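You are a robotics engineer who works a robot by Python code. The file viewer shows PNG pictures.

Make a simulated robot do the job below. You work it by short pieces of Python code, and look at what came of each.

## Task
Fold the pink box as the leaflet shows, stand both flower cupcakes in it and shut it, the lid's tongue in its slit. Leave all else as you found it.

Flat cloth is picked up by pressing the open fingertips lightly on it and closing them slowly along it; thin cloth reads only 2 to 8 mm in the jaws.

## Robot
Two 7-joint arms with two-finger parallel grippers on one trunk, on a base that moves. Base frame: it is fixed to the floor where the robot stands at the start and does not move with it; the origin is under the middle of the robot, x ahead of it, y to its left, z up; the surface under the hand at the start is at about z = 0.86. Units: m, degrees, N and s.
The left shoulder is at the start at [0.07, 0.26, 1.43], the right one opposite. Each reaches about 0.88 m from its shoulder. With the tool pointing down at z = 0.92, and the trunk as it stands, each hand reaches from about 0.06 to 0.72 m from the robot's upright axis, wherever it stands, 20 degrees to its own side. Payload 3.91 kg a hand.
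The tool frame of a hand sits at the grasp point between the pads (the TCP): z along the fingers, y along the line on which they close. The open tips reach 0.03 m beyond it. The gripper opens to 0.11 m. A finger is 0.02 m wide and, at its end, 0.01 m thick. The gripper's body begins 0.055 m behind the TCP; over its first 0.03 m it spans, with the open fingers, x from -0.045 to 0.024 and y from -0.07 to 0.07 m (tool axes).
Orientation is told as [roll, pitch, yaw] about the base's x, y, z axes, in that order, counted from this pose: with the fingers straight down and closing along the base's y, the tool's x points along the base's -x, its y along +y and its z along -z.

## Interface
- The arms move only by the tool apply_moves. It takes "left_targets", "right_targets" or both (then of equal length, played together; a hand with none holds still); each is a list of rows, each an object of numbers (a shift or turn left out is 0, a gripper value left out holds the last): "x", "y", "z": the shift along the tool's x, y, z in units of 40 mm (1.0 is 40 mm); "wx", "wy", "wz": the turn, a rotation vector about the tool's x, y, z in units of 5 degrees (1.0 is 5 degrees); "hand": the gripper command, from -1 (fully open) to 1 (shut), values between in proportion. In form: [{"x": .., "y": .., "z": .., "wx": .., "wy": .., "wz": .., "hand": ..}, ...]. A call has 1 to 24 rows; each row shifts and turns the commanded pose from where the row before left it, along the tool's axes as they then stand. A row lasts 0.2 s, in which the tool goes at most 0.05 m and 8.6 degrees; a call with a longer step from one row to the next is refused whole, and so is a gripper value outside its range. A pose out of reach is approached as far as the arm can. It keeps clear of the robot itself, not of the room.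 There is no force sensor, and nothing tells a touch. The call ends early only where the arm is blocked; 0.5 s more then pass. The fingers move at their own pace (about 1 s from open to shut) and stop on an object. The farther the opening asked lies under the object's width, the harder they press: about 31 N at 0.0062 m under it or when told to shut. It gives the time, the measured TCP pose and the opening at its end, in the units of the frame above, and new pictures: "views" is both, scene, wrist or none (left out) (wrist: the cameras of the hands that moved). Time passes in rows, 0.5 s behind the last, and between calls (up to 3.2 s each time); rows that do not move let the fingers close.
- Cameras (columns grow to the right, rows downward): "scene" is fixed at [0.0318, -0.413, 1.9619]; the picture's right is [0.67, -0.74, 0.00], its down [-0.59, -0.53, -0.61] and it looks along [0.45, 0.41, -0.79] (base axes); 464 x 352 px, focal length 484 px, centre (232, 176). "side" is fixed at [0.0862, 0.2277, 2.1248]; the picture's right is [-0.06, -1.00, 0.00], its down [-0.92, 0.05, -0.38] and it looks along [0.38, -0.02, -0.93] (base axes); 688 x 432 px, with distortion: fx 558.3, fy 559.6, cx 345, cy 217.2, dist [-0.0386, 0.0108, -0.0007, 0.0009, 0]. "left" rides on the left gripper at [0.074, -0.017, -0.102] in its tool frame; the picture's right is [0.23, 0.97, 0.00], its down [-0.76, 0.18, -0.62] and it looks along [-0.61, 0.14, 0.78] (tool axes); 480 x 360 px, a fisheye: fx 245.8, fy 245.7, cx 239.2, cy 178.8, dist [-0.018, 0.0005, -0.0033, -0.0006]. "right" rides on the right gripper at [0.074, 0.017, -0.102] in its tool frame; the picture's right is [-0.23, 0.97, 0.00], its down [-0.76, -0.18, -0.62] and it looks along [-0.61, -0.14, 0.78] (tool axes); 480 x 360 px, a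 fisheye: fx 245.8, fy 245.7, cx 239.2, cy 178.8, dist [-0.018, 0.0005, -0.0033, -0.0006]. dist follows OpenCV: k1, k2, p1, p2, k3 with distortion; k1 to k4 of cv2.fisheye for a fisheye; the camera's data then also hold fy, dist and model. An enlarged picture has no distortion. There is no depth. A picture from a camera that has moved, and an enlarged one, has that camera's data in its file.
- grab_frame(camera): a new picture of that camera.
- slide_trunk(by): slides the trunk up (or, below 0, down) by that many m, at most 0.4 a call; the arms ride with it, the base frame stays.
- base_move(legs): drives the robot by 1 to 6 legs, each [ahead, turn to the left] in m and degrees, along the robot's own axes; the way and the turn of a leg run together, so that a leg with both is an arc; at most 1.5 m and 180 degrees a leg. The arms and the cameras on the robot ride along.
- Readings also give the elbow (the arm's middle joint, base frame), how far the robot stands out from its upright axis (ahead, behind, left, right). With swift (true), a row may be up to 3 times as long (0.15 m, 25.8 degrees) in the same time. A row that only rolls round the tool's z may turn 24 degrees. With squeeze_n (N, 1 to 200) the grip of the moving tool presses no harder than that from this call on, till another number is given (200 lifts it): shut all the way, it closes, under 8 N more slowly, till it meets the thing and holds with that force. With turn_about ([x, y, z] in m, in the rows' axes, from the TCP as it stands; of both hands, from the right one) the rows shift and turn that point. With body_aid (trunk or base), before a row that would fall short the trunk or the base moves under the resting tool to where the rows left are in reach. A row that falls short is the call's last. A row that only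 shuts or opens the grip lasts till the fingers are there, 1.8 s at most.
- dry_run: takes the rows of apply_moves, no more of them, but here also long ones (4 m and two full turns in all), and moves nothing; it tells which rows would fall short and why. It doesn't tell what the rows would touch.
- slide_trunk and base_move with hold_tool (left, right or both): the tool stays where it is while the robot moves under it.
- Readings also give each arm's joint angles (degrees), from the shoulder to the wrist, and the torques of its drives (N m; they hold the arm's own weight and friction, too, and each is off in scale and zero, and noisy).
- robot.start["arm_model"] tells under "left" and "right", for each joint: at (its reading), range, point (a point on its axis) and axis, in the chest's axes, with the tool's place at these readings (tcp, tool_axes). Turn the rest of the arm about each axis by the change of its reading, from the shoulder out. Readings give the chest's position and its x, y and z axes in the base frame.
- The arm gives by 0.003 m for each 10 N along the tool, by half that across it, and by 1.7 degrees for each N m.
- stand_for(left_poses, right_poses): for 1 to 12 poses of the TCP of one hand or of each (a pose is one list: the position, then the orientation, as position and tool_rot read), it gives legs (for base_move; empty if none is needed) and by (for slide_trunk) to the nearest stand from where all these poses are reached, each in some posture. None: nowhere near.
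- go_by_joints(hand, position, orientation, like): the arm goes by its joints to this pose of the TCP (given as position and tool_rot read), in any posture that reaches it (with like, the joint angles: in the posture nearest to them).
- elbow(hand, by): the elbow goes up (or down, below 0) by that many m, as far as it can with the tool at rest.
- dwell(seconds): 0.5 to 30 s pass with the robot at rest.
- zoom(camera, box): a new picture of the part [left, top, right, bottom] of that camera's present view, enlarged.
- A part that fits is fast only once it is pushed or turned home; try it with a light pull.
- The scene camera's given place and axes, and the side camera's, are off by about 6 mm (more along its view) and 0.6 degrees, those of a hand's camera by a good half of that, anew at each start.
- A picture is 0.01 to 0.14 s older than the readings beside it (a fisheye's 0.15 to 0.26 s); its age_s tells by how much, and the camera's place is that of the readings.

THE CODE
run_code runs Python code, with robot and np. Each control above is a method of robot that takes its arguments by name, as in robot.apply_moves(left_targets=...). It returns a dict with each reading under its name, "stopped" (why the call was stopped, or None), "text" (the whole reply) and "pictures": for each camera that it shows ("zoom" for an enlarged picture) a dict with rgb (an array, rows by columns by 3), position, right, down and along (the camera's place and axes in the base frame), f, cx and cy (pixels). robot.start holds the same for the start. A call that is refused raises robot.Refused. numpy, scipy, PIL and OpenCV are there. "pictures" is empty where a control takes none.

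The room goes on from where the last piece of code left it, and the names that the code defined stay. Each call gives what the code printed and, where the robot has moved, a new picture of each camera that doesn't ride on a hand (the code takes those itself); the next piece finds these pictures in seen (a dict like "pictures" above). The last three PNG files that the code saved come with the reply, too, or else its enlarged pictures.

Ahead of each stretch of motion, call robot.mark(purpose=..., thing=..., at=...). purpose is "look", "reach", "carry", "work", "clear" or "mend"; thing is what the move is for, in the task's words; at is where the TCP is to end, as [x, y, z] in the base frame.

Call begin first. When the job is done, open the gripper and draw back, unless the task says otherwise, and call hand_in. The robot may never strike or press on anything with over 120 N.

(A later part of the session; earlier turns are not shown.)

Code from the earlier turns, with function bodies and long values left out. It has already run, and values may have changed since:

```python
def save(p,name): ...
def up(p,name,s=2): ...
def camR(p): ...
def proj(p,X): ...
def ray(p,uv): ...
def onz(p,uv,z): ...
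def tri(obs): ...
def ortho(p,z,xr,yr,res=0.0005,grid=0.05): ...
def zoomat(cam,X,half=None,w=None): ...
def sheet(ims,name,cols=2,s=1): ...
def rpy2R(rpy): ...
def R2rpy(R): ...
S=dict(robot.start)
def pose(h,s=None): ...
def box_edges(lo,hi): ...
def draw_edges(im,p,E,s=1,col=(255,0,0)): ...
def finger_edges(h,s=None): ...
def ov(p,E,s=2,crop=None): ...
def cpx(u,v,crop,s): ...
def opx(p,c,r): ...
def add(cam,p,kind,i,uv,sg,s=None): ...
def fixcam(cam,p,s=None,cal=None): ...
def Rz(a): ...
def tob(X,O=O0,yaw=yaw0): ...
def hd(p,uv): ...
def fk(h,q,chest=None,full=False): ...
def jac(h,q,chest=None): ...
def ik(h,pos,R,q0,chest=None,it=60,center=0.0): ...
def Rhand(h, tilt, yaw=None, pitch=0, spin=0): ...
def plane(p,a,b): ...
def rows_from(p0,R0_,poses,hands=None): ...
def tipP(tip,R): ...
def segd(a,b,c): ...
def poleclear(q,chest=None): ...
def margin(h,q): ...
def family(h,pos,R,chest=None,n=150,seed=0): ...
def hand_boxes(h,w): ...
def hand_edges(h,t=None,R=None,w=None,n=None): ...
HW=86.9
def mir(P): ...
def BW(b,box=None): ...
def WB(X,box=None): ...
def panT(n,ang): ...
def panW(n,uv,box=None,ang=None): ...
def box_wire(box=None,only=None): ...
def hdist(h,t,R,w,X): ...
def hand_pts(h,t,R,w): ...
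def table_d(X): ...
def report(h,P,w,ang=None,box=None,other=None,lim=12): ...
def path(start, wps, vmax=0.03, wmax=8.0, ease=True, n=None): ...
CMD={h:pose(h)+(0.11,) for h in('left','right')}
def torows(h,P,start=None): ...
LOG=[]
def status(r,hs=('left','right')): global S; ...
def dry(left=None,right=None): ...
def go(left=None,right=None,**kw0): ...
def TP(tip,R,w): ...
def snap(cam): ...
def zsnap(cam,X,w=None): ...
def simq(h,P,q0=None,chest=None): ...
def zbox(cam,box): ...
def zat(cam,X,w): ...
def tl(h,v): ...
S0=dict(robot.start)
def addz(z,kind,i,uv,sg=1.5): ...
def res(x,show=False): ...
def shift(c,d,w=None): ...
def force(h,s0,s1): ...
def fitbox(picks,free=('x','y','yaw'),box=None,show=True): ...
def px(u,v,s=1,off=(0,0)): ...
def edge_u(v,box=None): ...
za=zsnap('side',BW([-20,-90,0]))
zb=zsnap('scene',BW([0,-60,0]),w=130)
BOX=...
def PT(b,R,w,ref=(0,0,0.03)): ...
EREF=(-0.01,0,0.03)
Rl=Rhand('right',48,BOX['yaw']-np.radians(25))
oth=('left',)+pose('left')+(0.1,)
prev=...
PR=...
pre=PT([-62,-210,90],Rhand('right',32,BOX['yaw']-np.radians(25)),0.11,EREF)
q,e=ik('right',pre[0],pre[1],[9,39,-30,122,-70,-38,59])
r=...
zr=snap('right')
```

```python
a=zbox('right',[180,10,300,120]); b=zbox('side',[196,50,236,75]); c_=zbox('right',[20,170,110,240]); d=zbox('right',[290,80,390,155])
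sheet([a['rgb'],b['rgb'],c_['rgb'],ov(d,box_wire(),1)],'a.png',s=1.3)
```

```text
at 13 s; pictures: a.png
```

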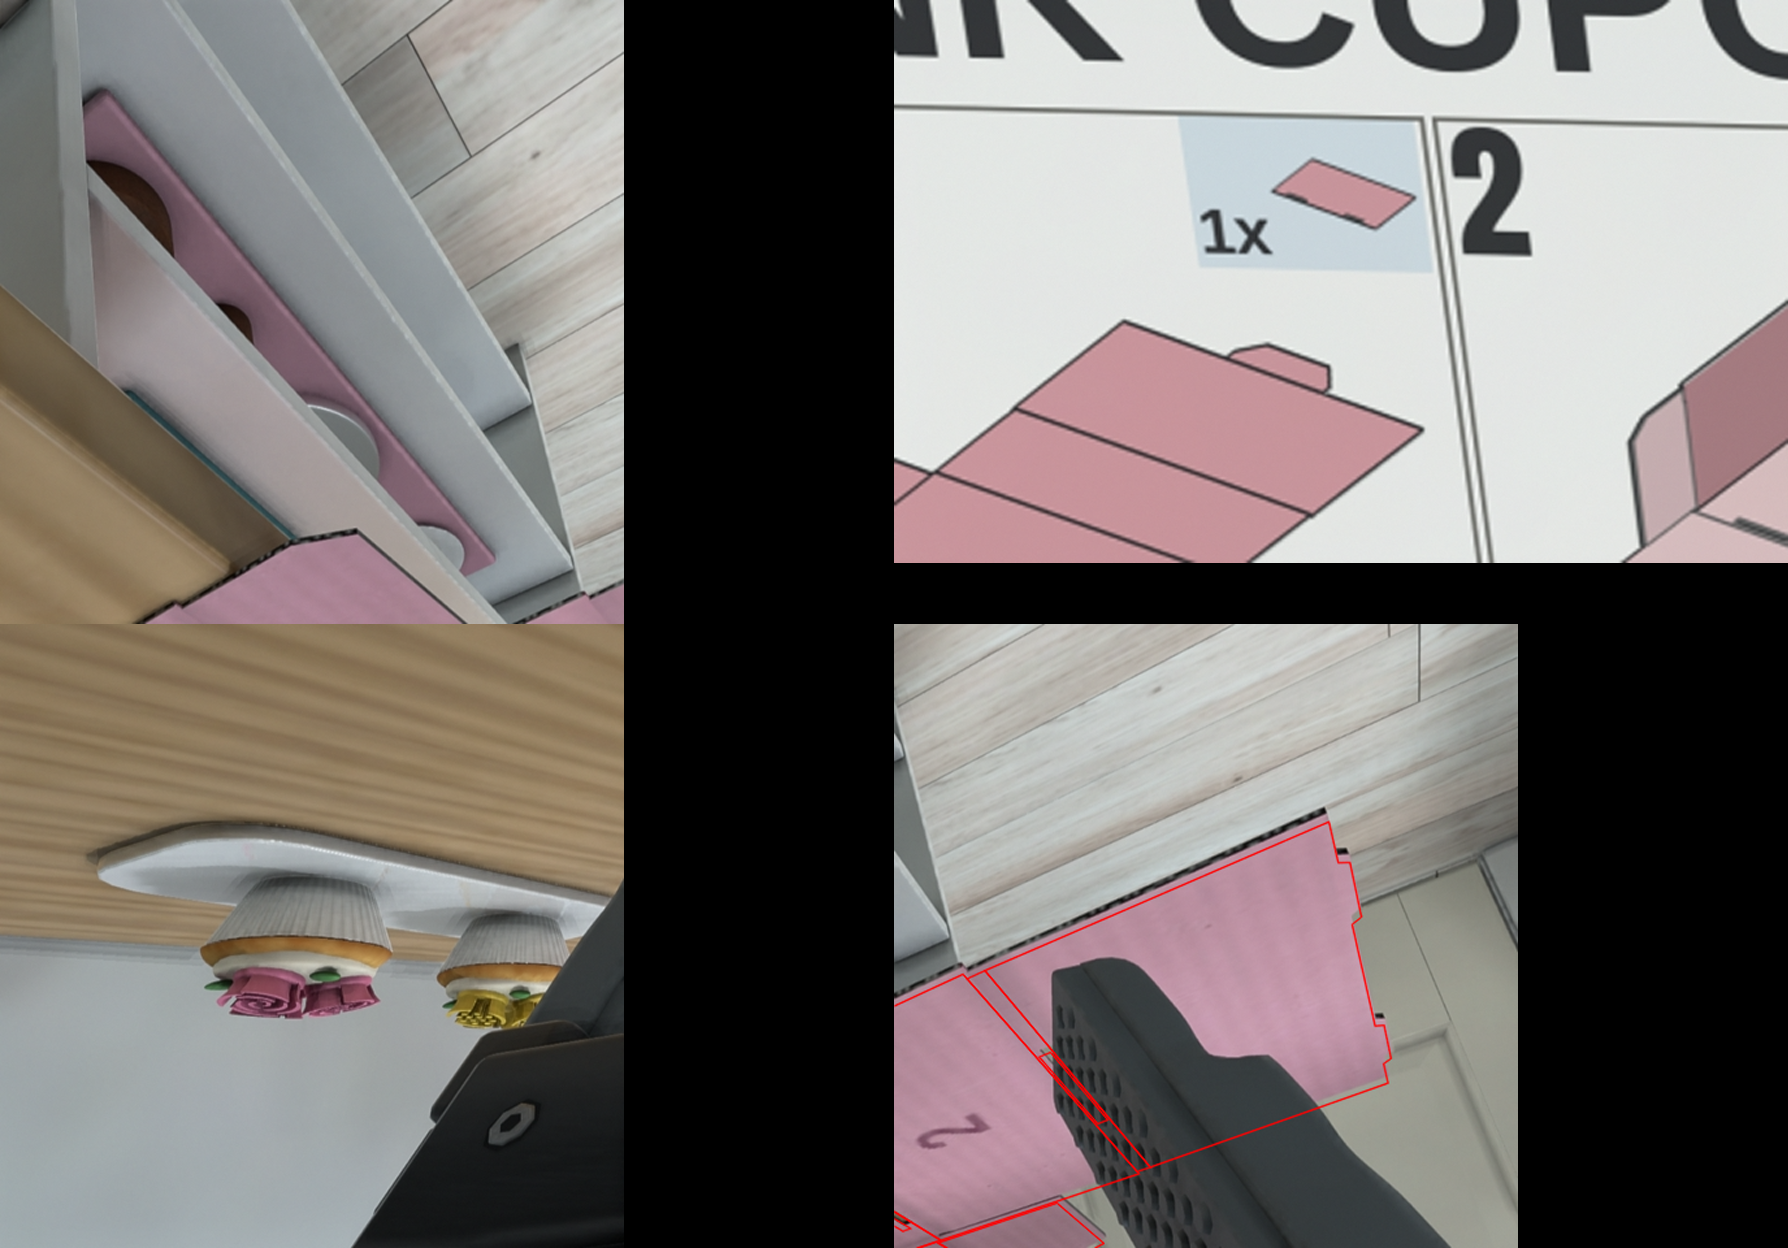

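```python
CUPZ=c_
c=CMD['right']
PR=path(c,[PT([-53,-188,24],Rhand('right',45,BOX['yaw']-np.radians(25)),0.0,EREF),PT([-42,-163,-12],Rl,0.0,EREF),PT([-35,-149,-17],Rl,0.0,EREF)],vmax=0.02)
PR2=path(PR[-1],[PT([-35,-148,-5],Rl,0.0,EREF),PT([-34,-147,12],Rl,0.0,EREF)],vmax=0.012)
for p in PR+PR2: print(np.round(WB(p[0]+p[1]@np.array(EREF))),round(p[2],3),report('right',p[:2],p[2]))
print(dry(right=PR+PR2))
robot.mark(purpose='reach',thing='pink box, right side wall (1)',at=[float(v) for v in PR[-1][0]])
if go(right=PR):
    robot.mark(purpose='work',thing='pink box, fold up the right side wall (1)',at=[float(v) for v in PR2[-1][0]])
    go(right=PR2)
zr=zat('right',BW([20,-140,10]),200); zb=zsnap('scene',BW([20,-100,10]),w=100); za=zsnap('side',BW([20,-100,10]))
sheet([ov(zr,box_wire(),1),ov(zb,box_wire(),1),ov(za,box_wire(),1)],'a.png',s=1.4)
```

```text
[ -61. -208.   80.] 0.094 
[ -59. -204.   61.] 0.065 
[ -57. -197.   44.] 0.036 
[ -54. -190.   28.] 0.008 
[ -50. -182.   11.] 0.0 
[ -46. -171.   -5.] 0.0 
[ -39. -157.  -15.] 0.0 eR:f-tip 8.9
[ -35. -149.  -17.] 0.0 eR:f-tip 4.5; table:f-tip 8.7
[ -35. -149.  -12.] 0.0 eR:f-tip 0.3; table:f-tip 8.8
[ -35. -148.   -2.] 0.0 eR:f+tip -5.0; table:f-tip 8.7
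[ -34. -147.    8.] 0.0 eR:f-tip -4.9; table:f-tip 10.7
[ -34. -147.   12.] 0.0 eR:f+tip -2.0; table:f-tip 11.8
every row is in reach
right tip [ 0.3967 -0.1103  0.8363] err mm [-0.6 -0.7 -0.9] deg [0.2 0.1 0.3] w 0.0001 q [-1.0, 26.2, -28.8, 92.8, -40.3, -19.7, 13.5] tq [6.31, 4.99, 2.92, 7.21, 0.31, 0.65, 0.0] pole 0.196
right tip [ 0.398  -0.1078  0.8665] err mm [-0.6 -0.1  0.4] deg [ 0.   0.1 -0. ] w 0.0001 q [-0.7, 27.5, -28.0, 99.1, -42.9, -23.3, 18.8] tq [7.13, 4.72, 4.23, 7.5, 0.51, 0.89, 0.08] pole 0.193
at 16 s; pictures: scene, side, a.png
```

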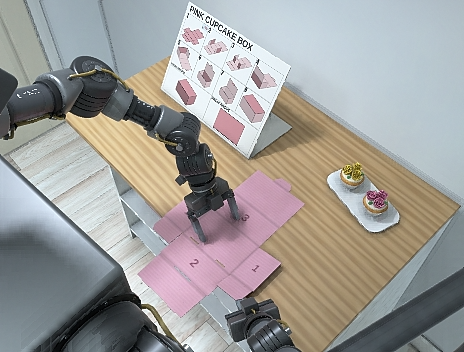

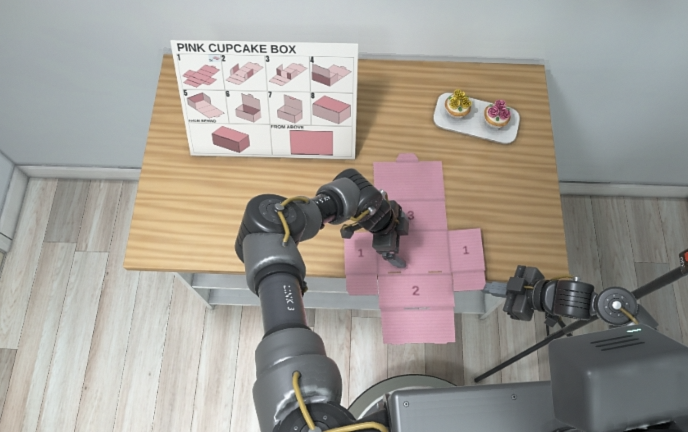

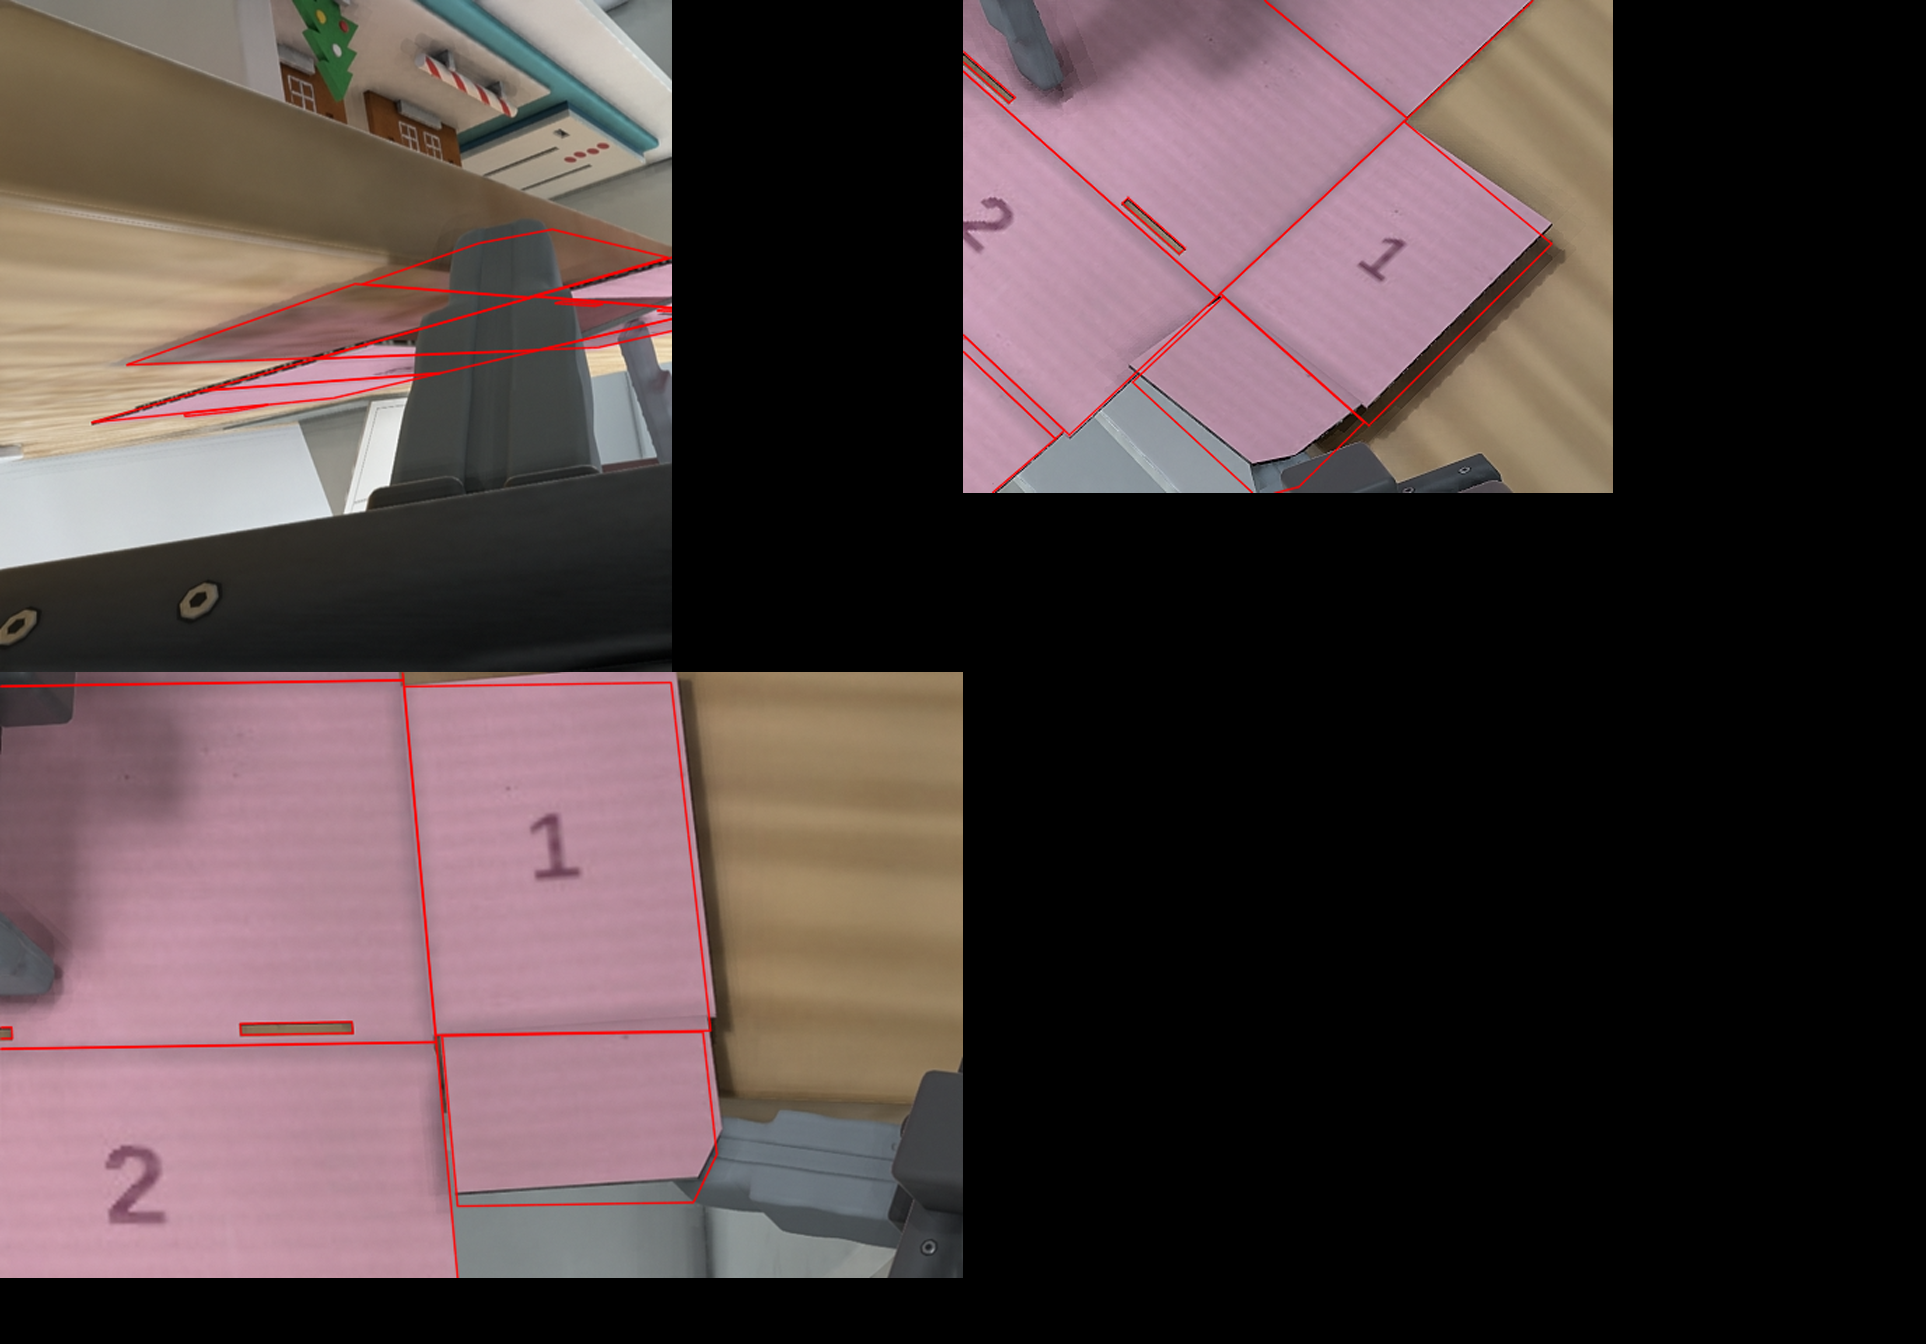

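```python
BOX=fitbox([(zb,'sR',(105,-164.4),px(1550,224,1.4,(963,0))),(zb,'sR',(0.3,-164.4),px(1366,406,1.4,(963,0))),(zb,'eR',(-49,-88.7),px(1130,366,1.4,(963,0))),(zb,'eR',(-49,-154.2),px(1253,462,1.4,(963,0))),
 (za,'sR',(0.3,-164.4),px(716,1017,1.4,(0,672))),(za,'eR',(-49,-88.7),px(457,1192,1.4,(0,672))),(za,'eR',(-49,-154.2),px(698,1176,1.4,(0,672))),(za,'eR',(-35.4,-162.2),px(722,1128,1.4,(0,672)))],free=('sR','eR'))
print(report('right',pose('right'),0.0))
```

```text
O [0.442  0.0435 0.8616] yaw -2.49  {'sR': 11.1, 'eR': 12.4} res mm [0.8 0.4 0.9 0.4 0.7 0.2 0.6 0.9]
eR:f-tip -0.3
at 16 s; pictures: none, as the robot has not moved
```

```python
def wallpt(sg,u,r,th,off=1.5):
    t=np.radians(th); return [u,sg*(HW+r*np.cos(t)+off*np.sin(t)),r*np.sin(t)-off*np.cos(t)]
c=CMD['right']; Y=BOX['yaw']; Rq=lambda tilt,a: Rhand('right',tilt,Y-np.radians(a))
W=[PT([-29,-146,24],Rq(48,22),0,EREF),PT([-9,-142,31],Rq(48,16),0,EREF),PT([14,-134,39],Rq(48,10),0,EREF)]+[PT(wallpt(-1,u,60,th),Rq(t,a),0,EREF) for u,th,t,a in[(24,58,46,6),(28,75,43,2),(28,92,41,0),(28,110,40,0)]]
PR=path(c,W,vmax=0.016); oth=('left',)+pose('left')+(0.1,)
Q=simq('right',PR)
for p,q in zip(PR,Q):
    b=WB(p[0]+p[1]@np.array(EREF)); th=np.degrees(np.arctan2(b[2],-b[1]-HW))
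    print(np.round(b),round(th),report('right',p[:2],p[2],ang=dict(sR=max(th-1.5,0)),other=oth,lim=8),np.round(q),round(poleclear(q),3))
print(report('left',pose('left'),0.1,ang=dict(sR=135),lim=60)); print(dry(right=PR))
```

```text
[ -32. -146.   20.] 19 eR:f+tip -4.9; other 173 [  1.  28. -28. 100. -45. -23.  20.] 0.186
[ -23. -145.   27.] 25 eR:f+tip -5.0; other 170 [  5.  29. -29.  98. -49. -21.  21.] 0.173
[ -10. -142.   31.] 29 sR:f-tip 0.3; eR:f+tip -4.9; other 166 [  9.  28. -30.  95. -53. -19.  21.] 0.161
[   3. -139.   35.] 34 sR:f-tip -3.7; eR:f+tip -4.8; other 162 [ 13.  28. -31.  91. -56. -17.  20.] 0.153
[  14. -134.   39.] 40 sR:f+tip -3.5; eR:f+tip 1.9; other 157 [ 17.  27. -33.  88. -59. -15.  19.] 0.147
[  21. -125.   46.] 50 sR:f+tip -1.9; eR:f+mid 6.5; other 150 [ 20.  26. -34.  87. -62. -16.  20.] 0.147
[  26. -115.   53.] 63 sR:f+tip -1.2; other 142 [ 24.  25. -36.  86. -65. -17.  22.] 0.149
[  28. -102.   58.] 75 sR:f+tip -0.5; other 133 [ 27.  23. -38.  84. -68. -19.  23.] 0.153
[ 28. -88.  60.] 89 sR:f+tip -0.6; other 121 [ 29.  21. -39.  84. -69. -21.  24.] 0.159
[ 28. -74.  59.] 102 sR:f-tip -0.9; other 107 [ 29.  20. -40.  83. -69. -23.  24.] 0.167
[ 28. -68.  57.] 109 sR:f+tip -1.0; other 101 [ 30.  19. -41.  82. -69. -23.  24.] 0.171
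base:f-tip -0.4; sL:f-mid 41.8; sR:f+mid 59.2; eL:f-mid 44.5; front:f-tip 15.4; back:f+tip 0.3; lid:f+mid 50.9; table:f-tip 0.9
every row is in reach
at 16 s; pictures: scene, side
```

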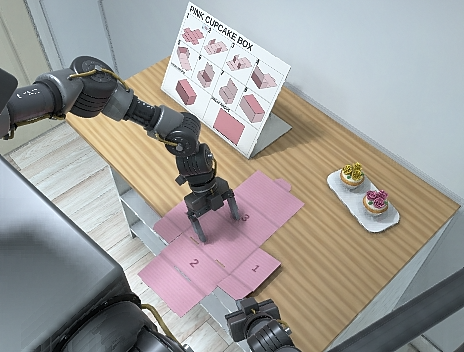

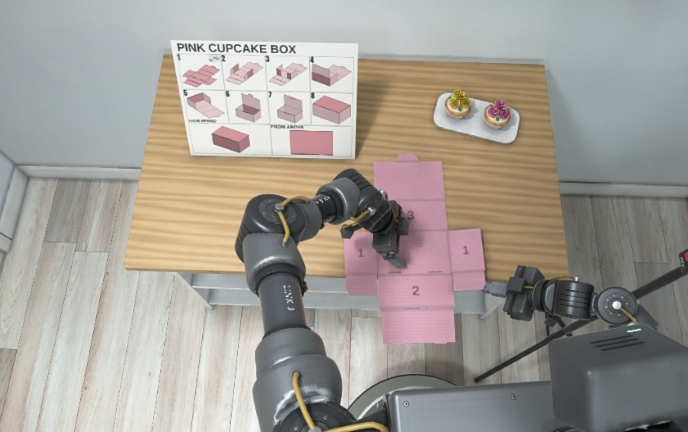

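```python
robot.mark(purpose='work',thing='pink box, fold up the right side wall (1)',at=[float(v) for v in PR[-1][0]])
go(right=PR)
BOX['ang']=dict(sR=109,eR=0)
zr=zat('right',BW([20,-87,30]),260); zb=zsnap('scene',BW([20,-70,30]),w=100); za=zsnap('side',BW([20,-70,30]))
sheet([ov(zr,box_wire(),1),ov(zb,box_wire(),1),ov(za,box_wire(),1)],'a.png',s=1.4)
```

```text
right tip [ 0.4691 -0.0327  0.9182] err mm [2.2 0.1 5.9] deg [ 0.7 -0.3 -0.1] w 0.0001 q [29.9, 19.1, -40.9, 83.1, -68.9, -22.9, 24.9] tq [8.15, 1.77, 0.91, 2.72, -1.3, -0.46, 0.01] pole 0.168
at 18 s; pictures: scene, side, a.png
```

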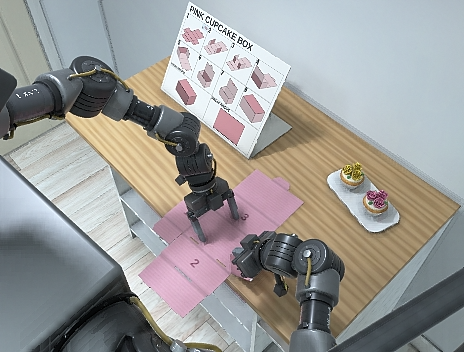

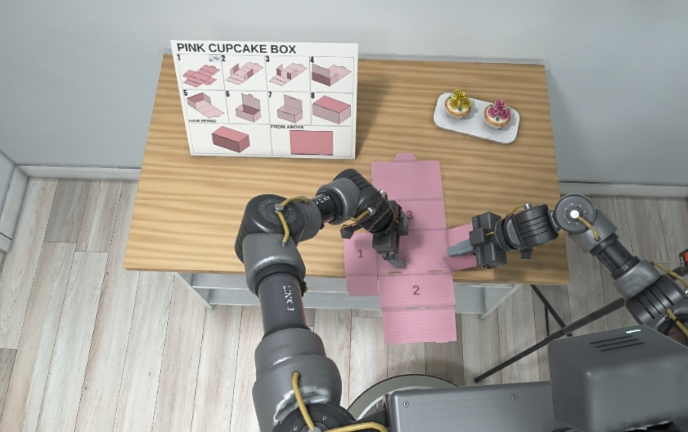

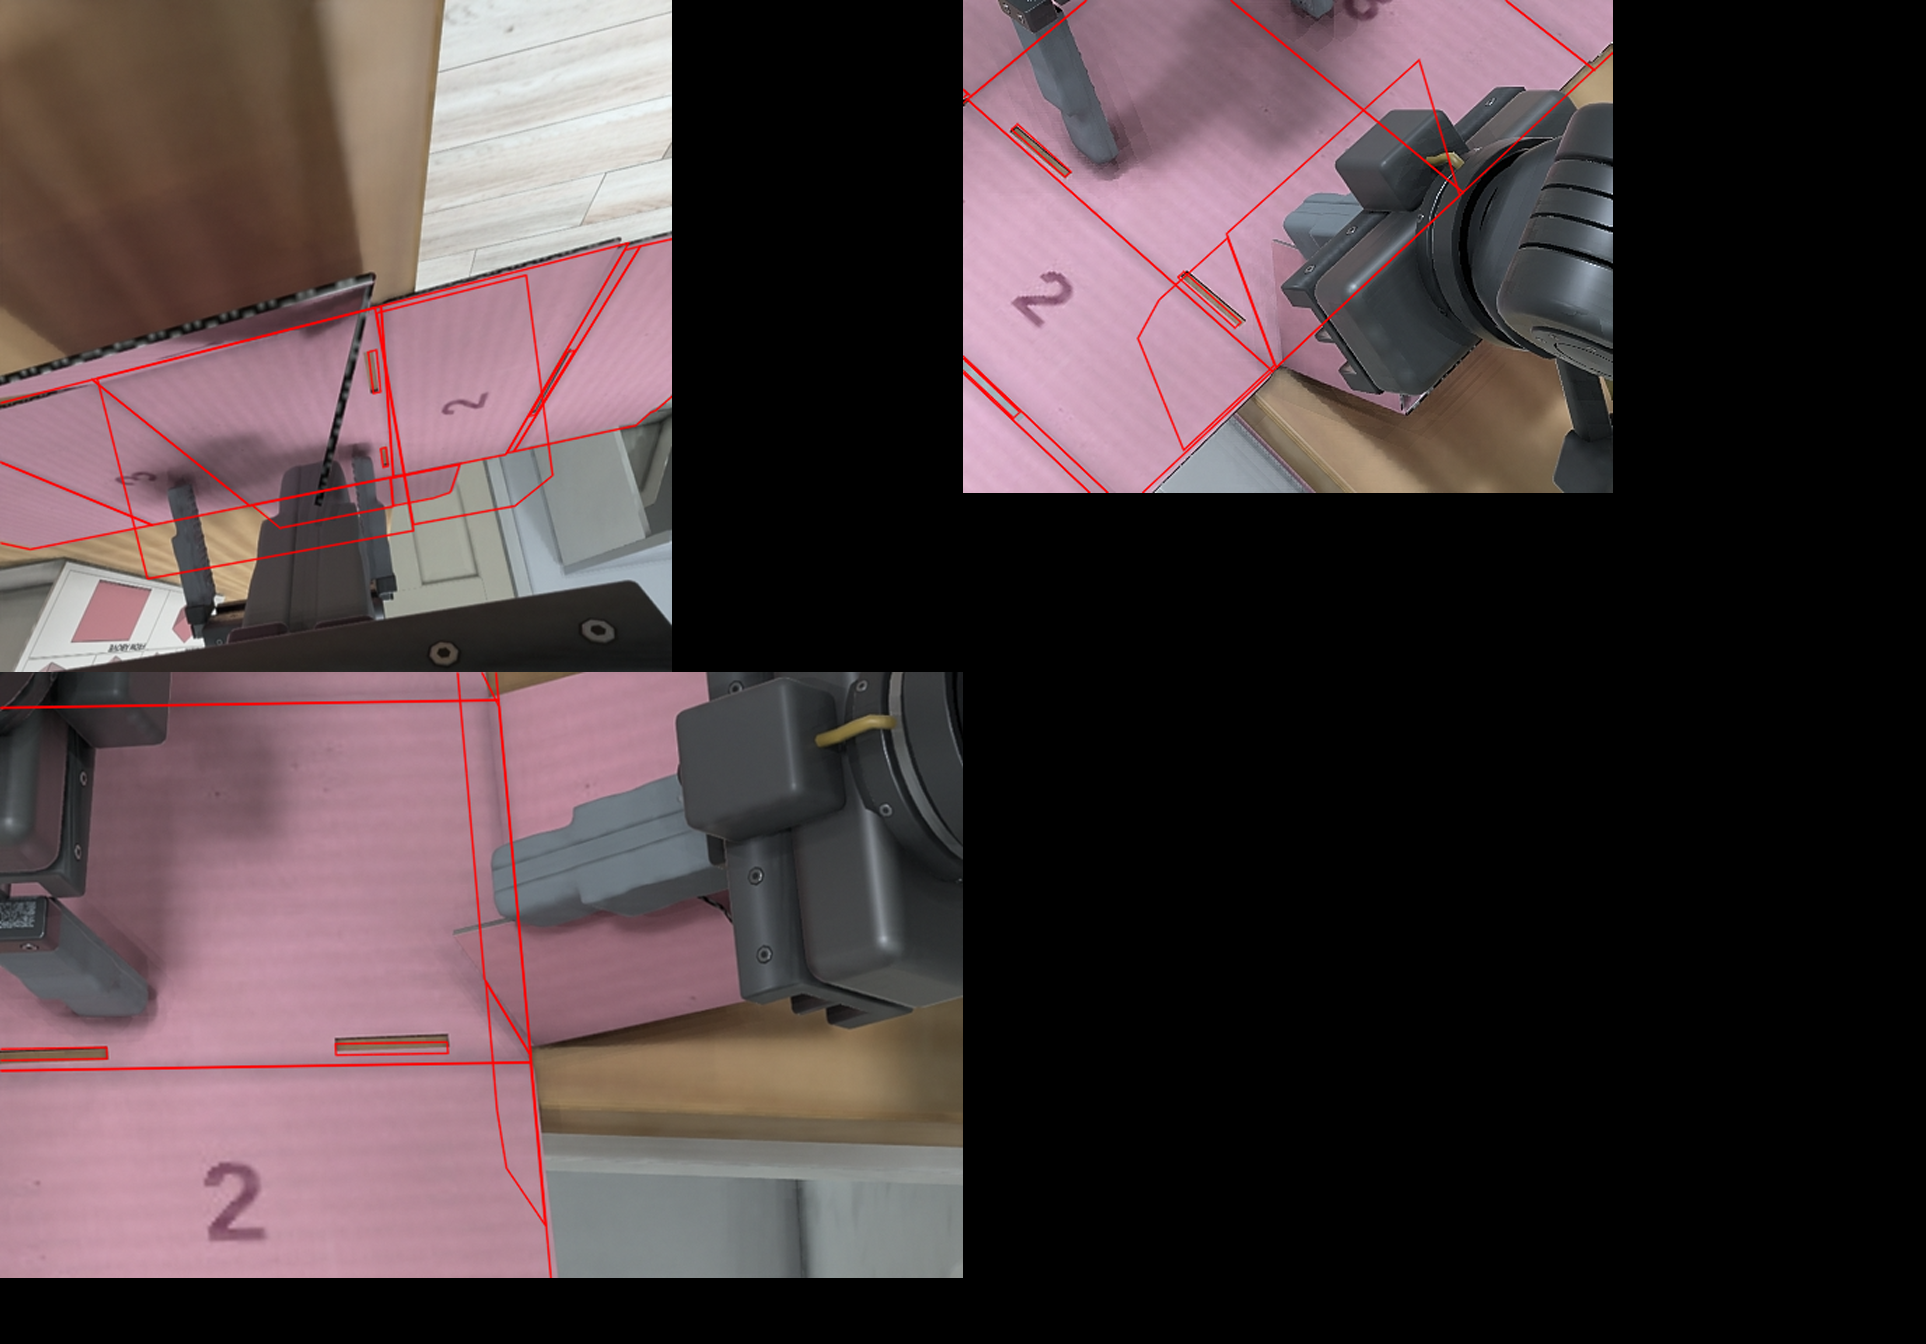

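```python
BOX['ang']=dict(sR=20,eR=110)
BOX=fitbox([(zb,'sR',(0.3,-164.4),px(1405,412,1.4,(963,0))),(zb,'eR',(-49,-88.7),px(1272,241,1.4,(963,0))),(za,'eR',(-49,-88.7),px(454,933,1.4,(0,672))),(zr,'sR',(0.3,-164.4),px(372,280,1.4)),
 (za,'base',(2.8,-48),px(392,1043,1.4,(0,672))),(zb,'base',(2.8,-48),px(1214,297,1.4,(963,0))),(zb,'base',(2.8,48),px(1041,150,1.4,(963,0))),(zr,'front',(-80.3,-86.9),px(620,243,1.4))],free=('x','y','yaw','sR','eR'))
print(report('right',pose('right'),0.0)); print(WB(tl('right',[0,0,0.03])))
z2=zat('right',BW([20,-110,30]),130); z3=zat('left',BW([20,-110,30]),120)
sheet([z2['rgb'],ov(z2,box_wire(only=['sR','eR']),1),z3['rgb'],ov(z3,box_wire(only=['sR','eR']),1)],'a.png',s=1.4)
```

```text
O [0.4433 0.0436 0.8616] yaw -1.49  {'sR': 35.7, 'eR': 116.5} res mm [0.5 0.4 0.9 0.7 0.8 0.9 0.5 0.6]
eR:f+tip -0.7
[ 27.744  -75.6108  56.5908]
at 18 s; pictures: a.png
```

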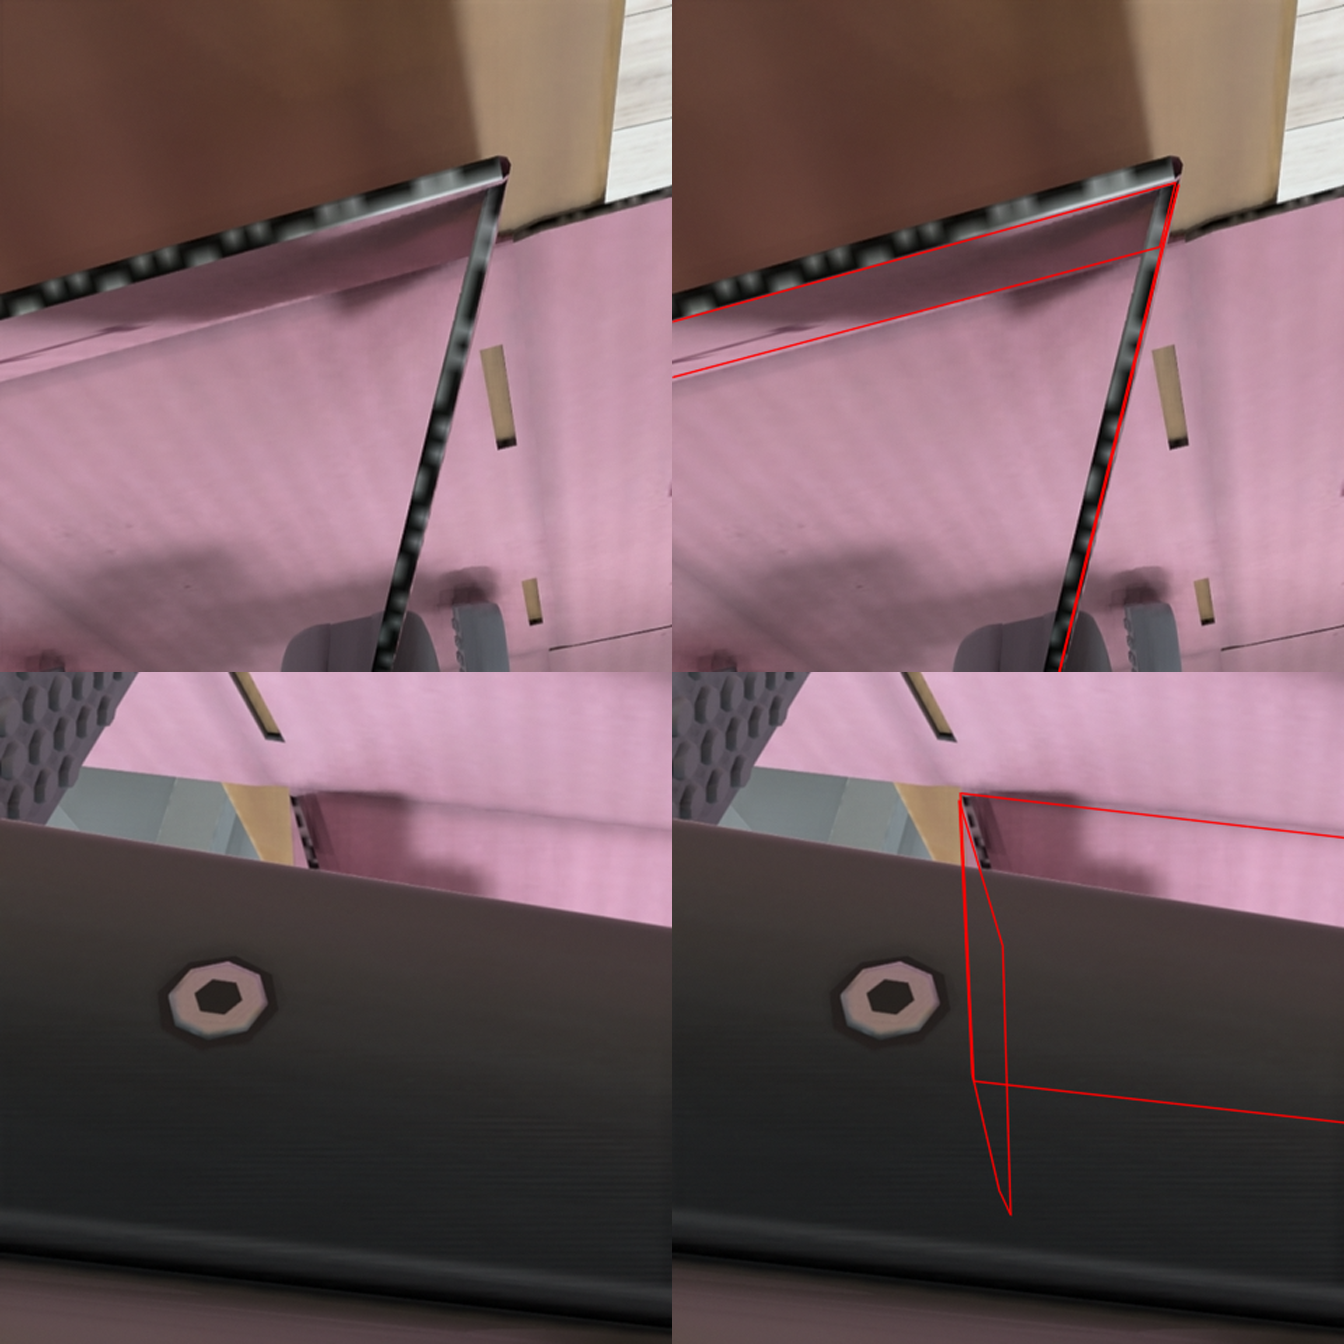

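```python
c=CMD['right']; Rb=Rz(BOX['yaw'])
PR=[shift(c,Rb@np.array([0,-0.001,0.008])),shift(c,Rb@np.array([0,-0.005,0.019])),shift(c,Rb@np.array([0,-0.010,0.028]))]
robot.mark(purpose='mend',thing='pink box (lift the finger off the right ear)',at=[float(v) for v in PR[-1][0]])
go(right=PR)
zr=zat('right',BW([20,-110,30]),240); zb=zsnap('scene',BW([20,-90,30]),w=100); za=zsnap('side',BW([20,-70,30]))
sheet([ov(zr,box_wire(),1),ov(zb,box_wire(),1),ov(za,box_wire(),1)],'a.png',s=1.4)
```

```text
right tip [ 0.4659 -0.0446  0.9393] err mm [-0.5 -1.6 -0.8] deg [ 0.1 -0.1  0.1] w 0.0001 q [32.0, 22.1, -43.1, 88.4, -70.5, -21.3, 31.4] tq [16.38, 1.95, 5.13, 5.42, 0.51, 0.67, 0.01] pole 0.149
at 19 s; pictures: scene, side, a.png
```

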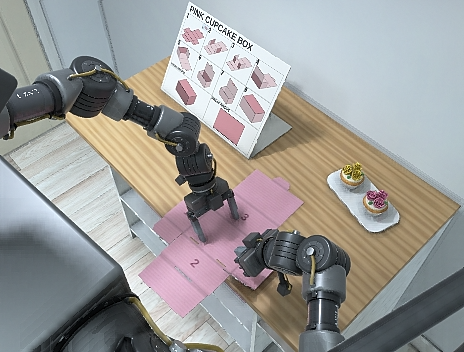

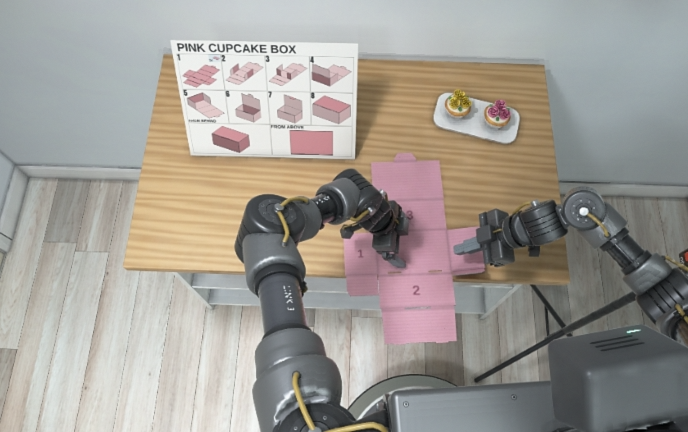

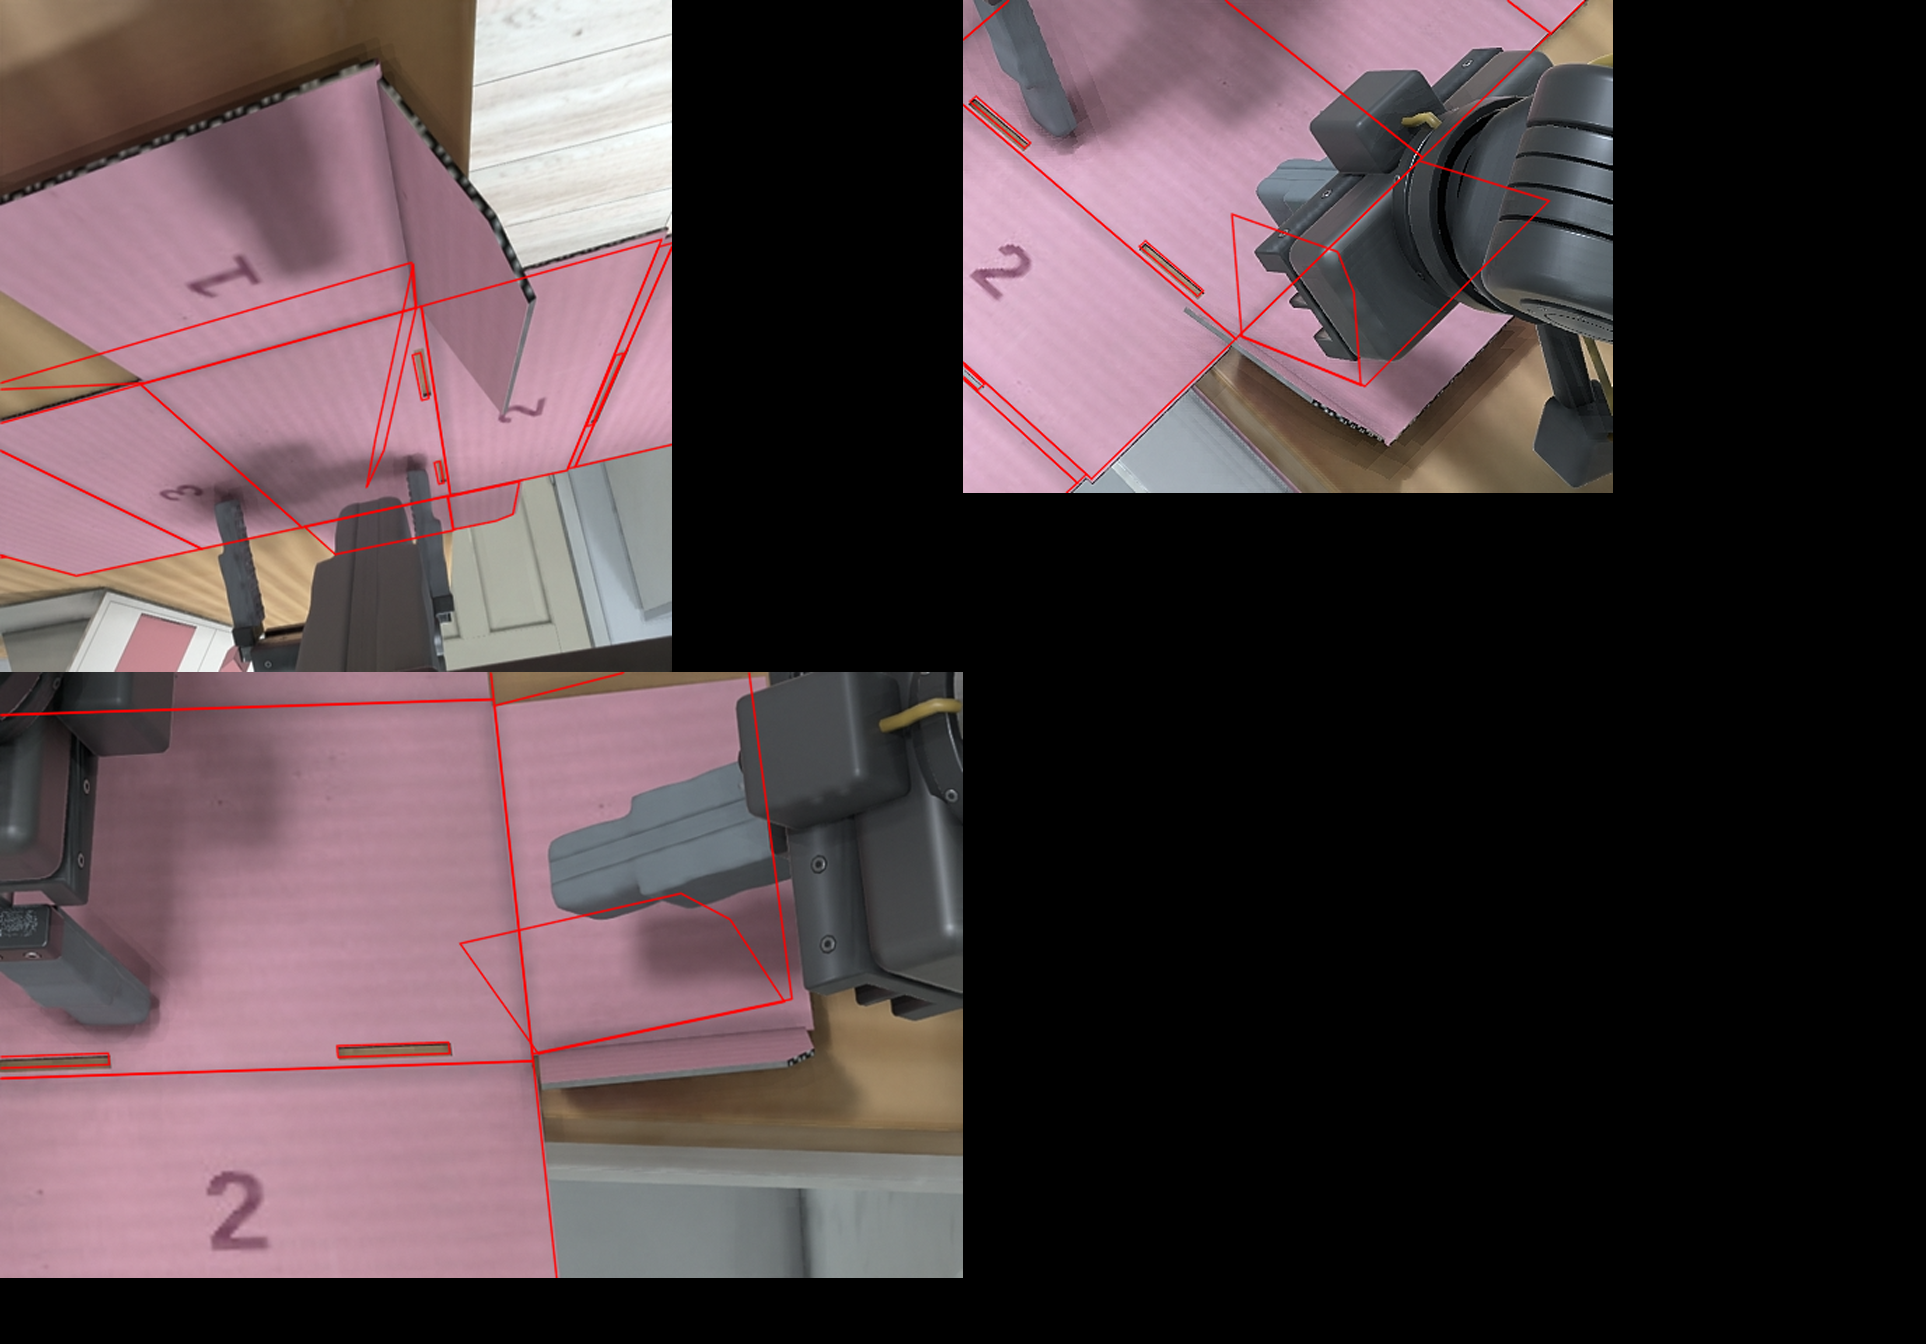

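```python
BOX['ang']=dict(sR=15,eR=65)
BOX=fitbox([(zb,'sR',(0.3,-164.4),px(1389,443,1.4,(963,0))),(zb,'eR',(-49,-88.7),px(1186,308,1.4,(963,0))),(za,'eR',(-49,-88.7),px(541,1083,1.4,(0,672))),(za,'sR',(0.3,-164.4),px(814,1029,1.4,(0,672))),(zr,'sR',(0.3,-164.4),px(379,65,1.4)),(zr,'eR',(-49,-88.7),px(503,414,1.4)),(zr,'eR',(-49,-154.2),px(529,301,1.4)),
 (za,'base',(2.8,-48),px(394,1049,1.4,(0,672))),(zb,'base',(2.8,-48),px(1172,269,1.4,(963,0))),(zb,'base',(2.8,48),px(999,124,1.4,(963,0)))],free=('x','y','yaw','sR','eR'))
```

```text
O [0.443  0.0432 0.8616] yaw -1.48  {'sR': 11.2, 'eR': 64.8} res mm [0.9 0.3 1.1 0.5 1.3 0.6 0.3 0.5 0.4 0.6]
at 19 s; pictures: none, as the robot has not moved
```

```python
c=CMD['right']; Y=BOX['yaw']; LREF=(0.01,-0.01,0.03); Rr=Rq(36,0)
print(WB(c[0]+c[1]@np.array(LREF)))
def earL(psi,r=38,dz=0): t=np.radians(psi); return [-r*np.cos(t)-0.75*np.sin(t),-125,-0.75+r*np.sin(t)-0.75*np.cos(t)+dz]
PA=path(c,[PT([-2,-117,72],Rr,0,LREF),PT([-27,-125,64],Rr,0,LREF),PT([-32,-125,48],Rr,0,LREF),PT([-27,-125,41],Rr,0,LREF)],vmax=0.02)
PB=path(PA[-1],[PT([-10,-125,42],Rr,0,LREF)]+[PT(earL(a,dz=d),Rr,0,LREF) for a,d in[(100,3),(120,1),(138,0),(152,0)]],vmax=0.012)
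for p in PA+PB: print(np.round(WB(p[0]+p[1]@np.array(LREF)),1),report('right',p[:2],p[2],lim=10))
Q=simq('right',PA+PB); print(np.round(Q[-1]),min(poleclear(q) for q in Q),dry(right=PA+PB))
print(report('right',PB[-1][:2],0,ang=dict(sR=0,eR=152),lim=20))
```

```text
[ 35.5488 -93.4723  72.0388]
[  26.6 -100.3   72.2] 
[   9.9 -111.    72.2] 
[  -7.7 -119.2   71.5] 
[ -25.7 -124.9   65.1] 
[ -32. -125.   48.] 
[ -27. -125.   41.] eR:f-mid 3.4
[ -20.7 -125.    41.7] eR:f-tip -0.2
[  -9.3 -125.    42. ] eR:f+tip -1.6
[   2.2 -125.    40.6] eR:f+tip -0.8
[  12.9 -125.    36.9] eR:f+tip 6.0
[  22.5 -125.    30.4] 
[  30.3 -125.    22.1] 
[  33.2 -125.    17.8] 
[ 30.  23. -45.  81. -67. -22.  22.] 0.14395058212689157 every row is in reach
sR:f-tip 17.8; eR:f-tip 1.2; table:f+tip 19.3
at 19 s; pictures: scene, side
```

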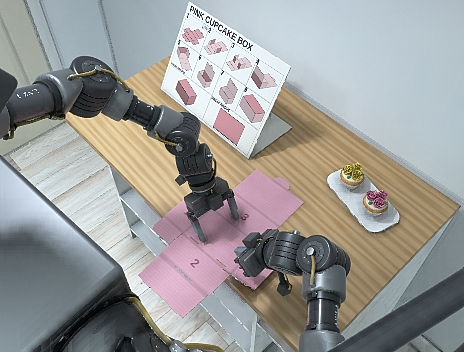

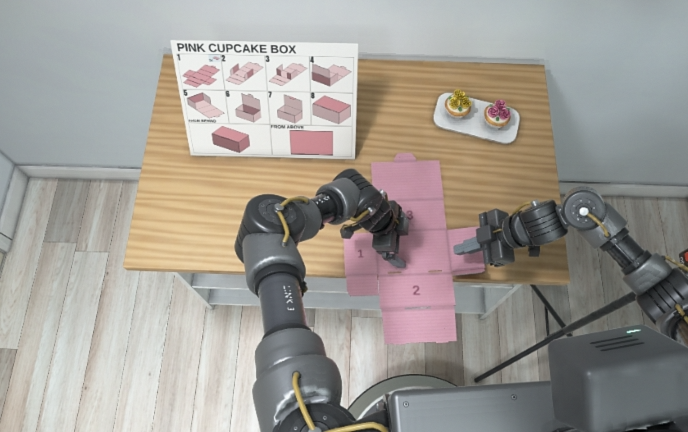

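```python
robot.mark(purpose='reach',thing='pink box, right ear',at=[float(v) for v in PA[-1][0]])
if go(right=PA):
    robot.mark(purpose='work',thing='pink box, fold the right ear',at=[float(v) for v in PB[-1][0]])
    go(right=PB)
BOX['ang']=dict(sR=0,eR=151)
zr=zat('right',BW([20,-140,10]),160); za=zsnap('side',BW([20,-90,10]))
sheet([ov(zr,box_wire(only=['sR','eR']),1),ov(za,box_wire(),1)],'a.png',s=1.4)
```

```text
right tip [ 0.4024 -0.0728  0.9083] err mm [-0.4 -0.1 -0.1] deg [0.  0.2 0.1] w 0.0001 q [26.3, 28.4, -48.0, 98.2, -67.0, -24.7, 33.8] tq [13.07, 2.5, 5.27, 5.25, 0.64, 0.38, 0.02] pole 0.147
right tip [ 0.4637 -0.0745  0.8844] err mm [ 0.5 -0.2 -0.8] deg [ 0.   0.1 -0.2] w 0.0001 q [32.2, 24.1, -49.2, 81.0, -64.8, -19.4, 24.1] tq [15.64, 1.95, 5.22, 5.44, 0.6, 0.44, 0.03] pole 0.142
at 23 s; pictures: scene, side, a.png
```

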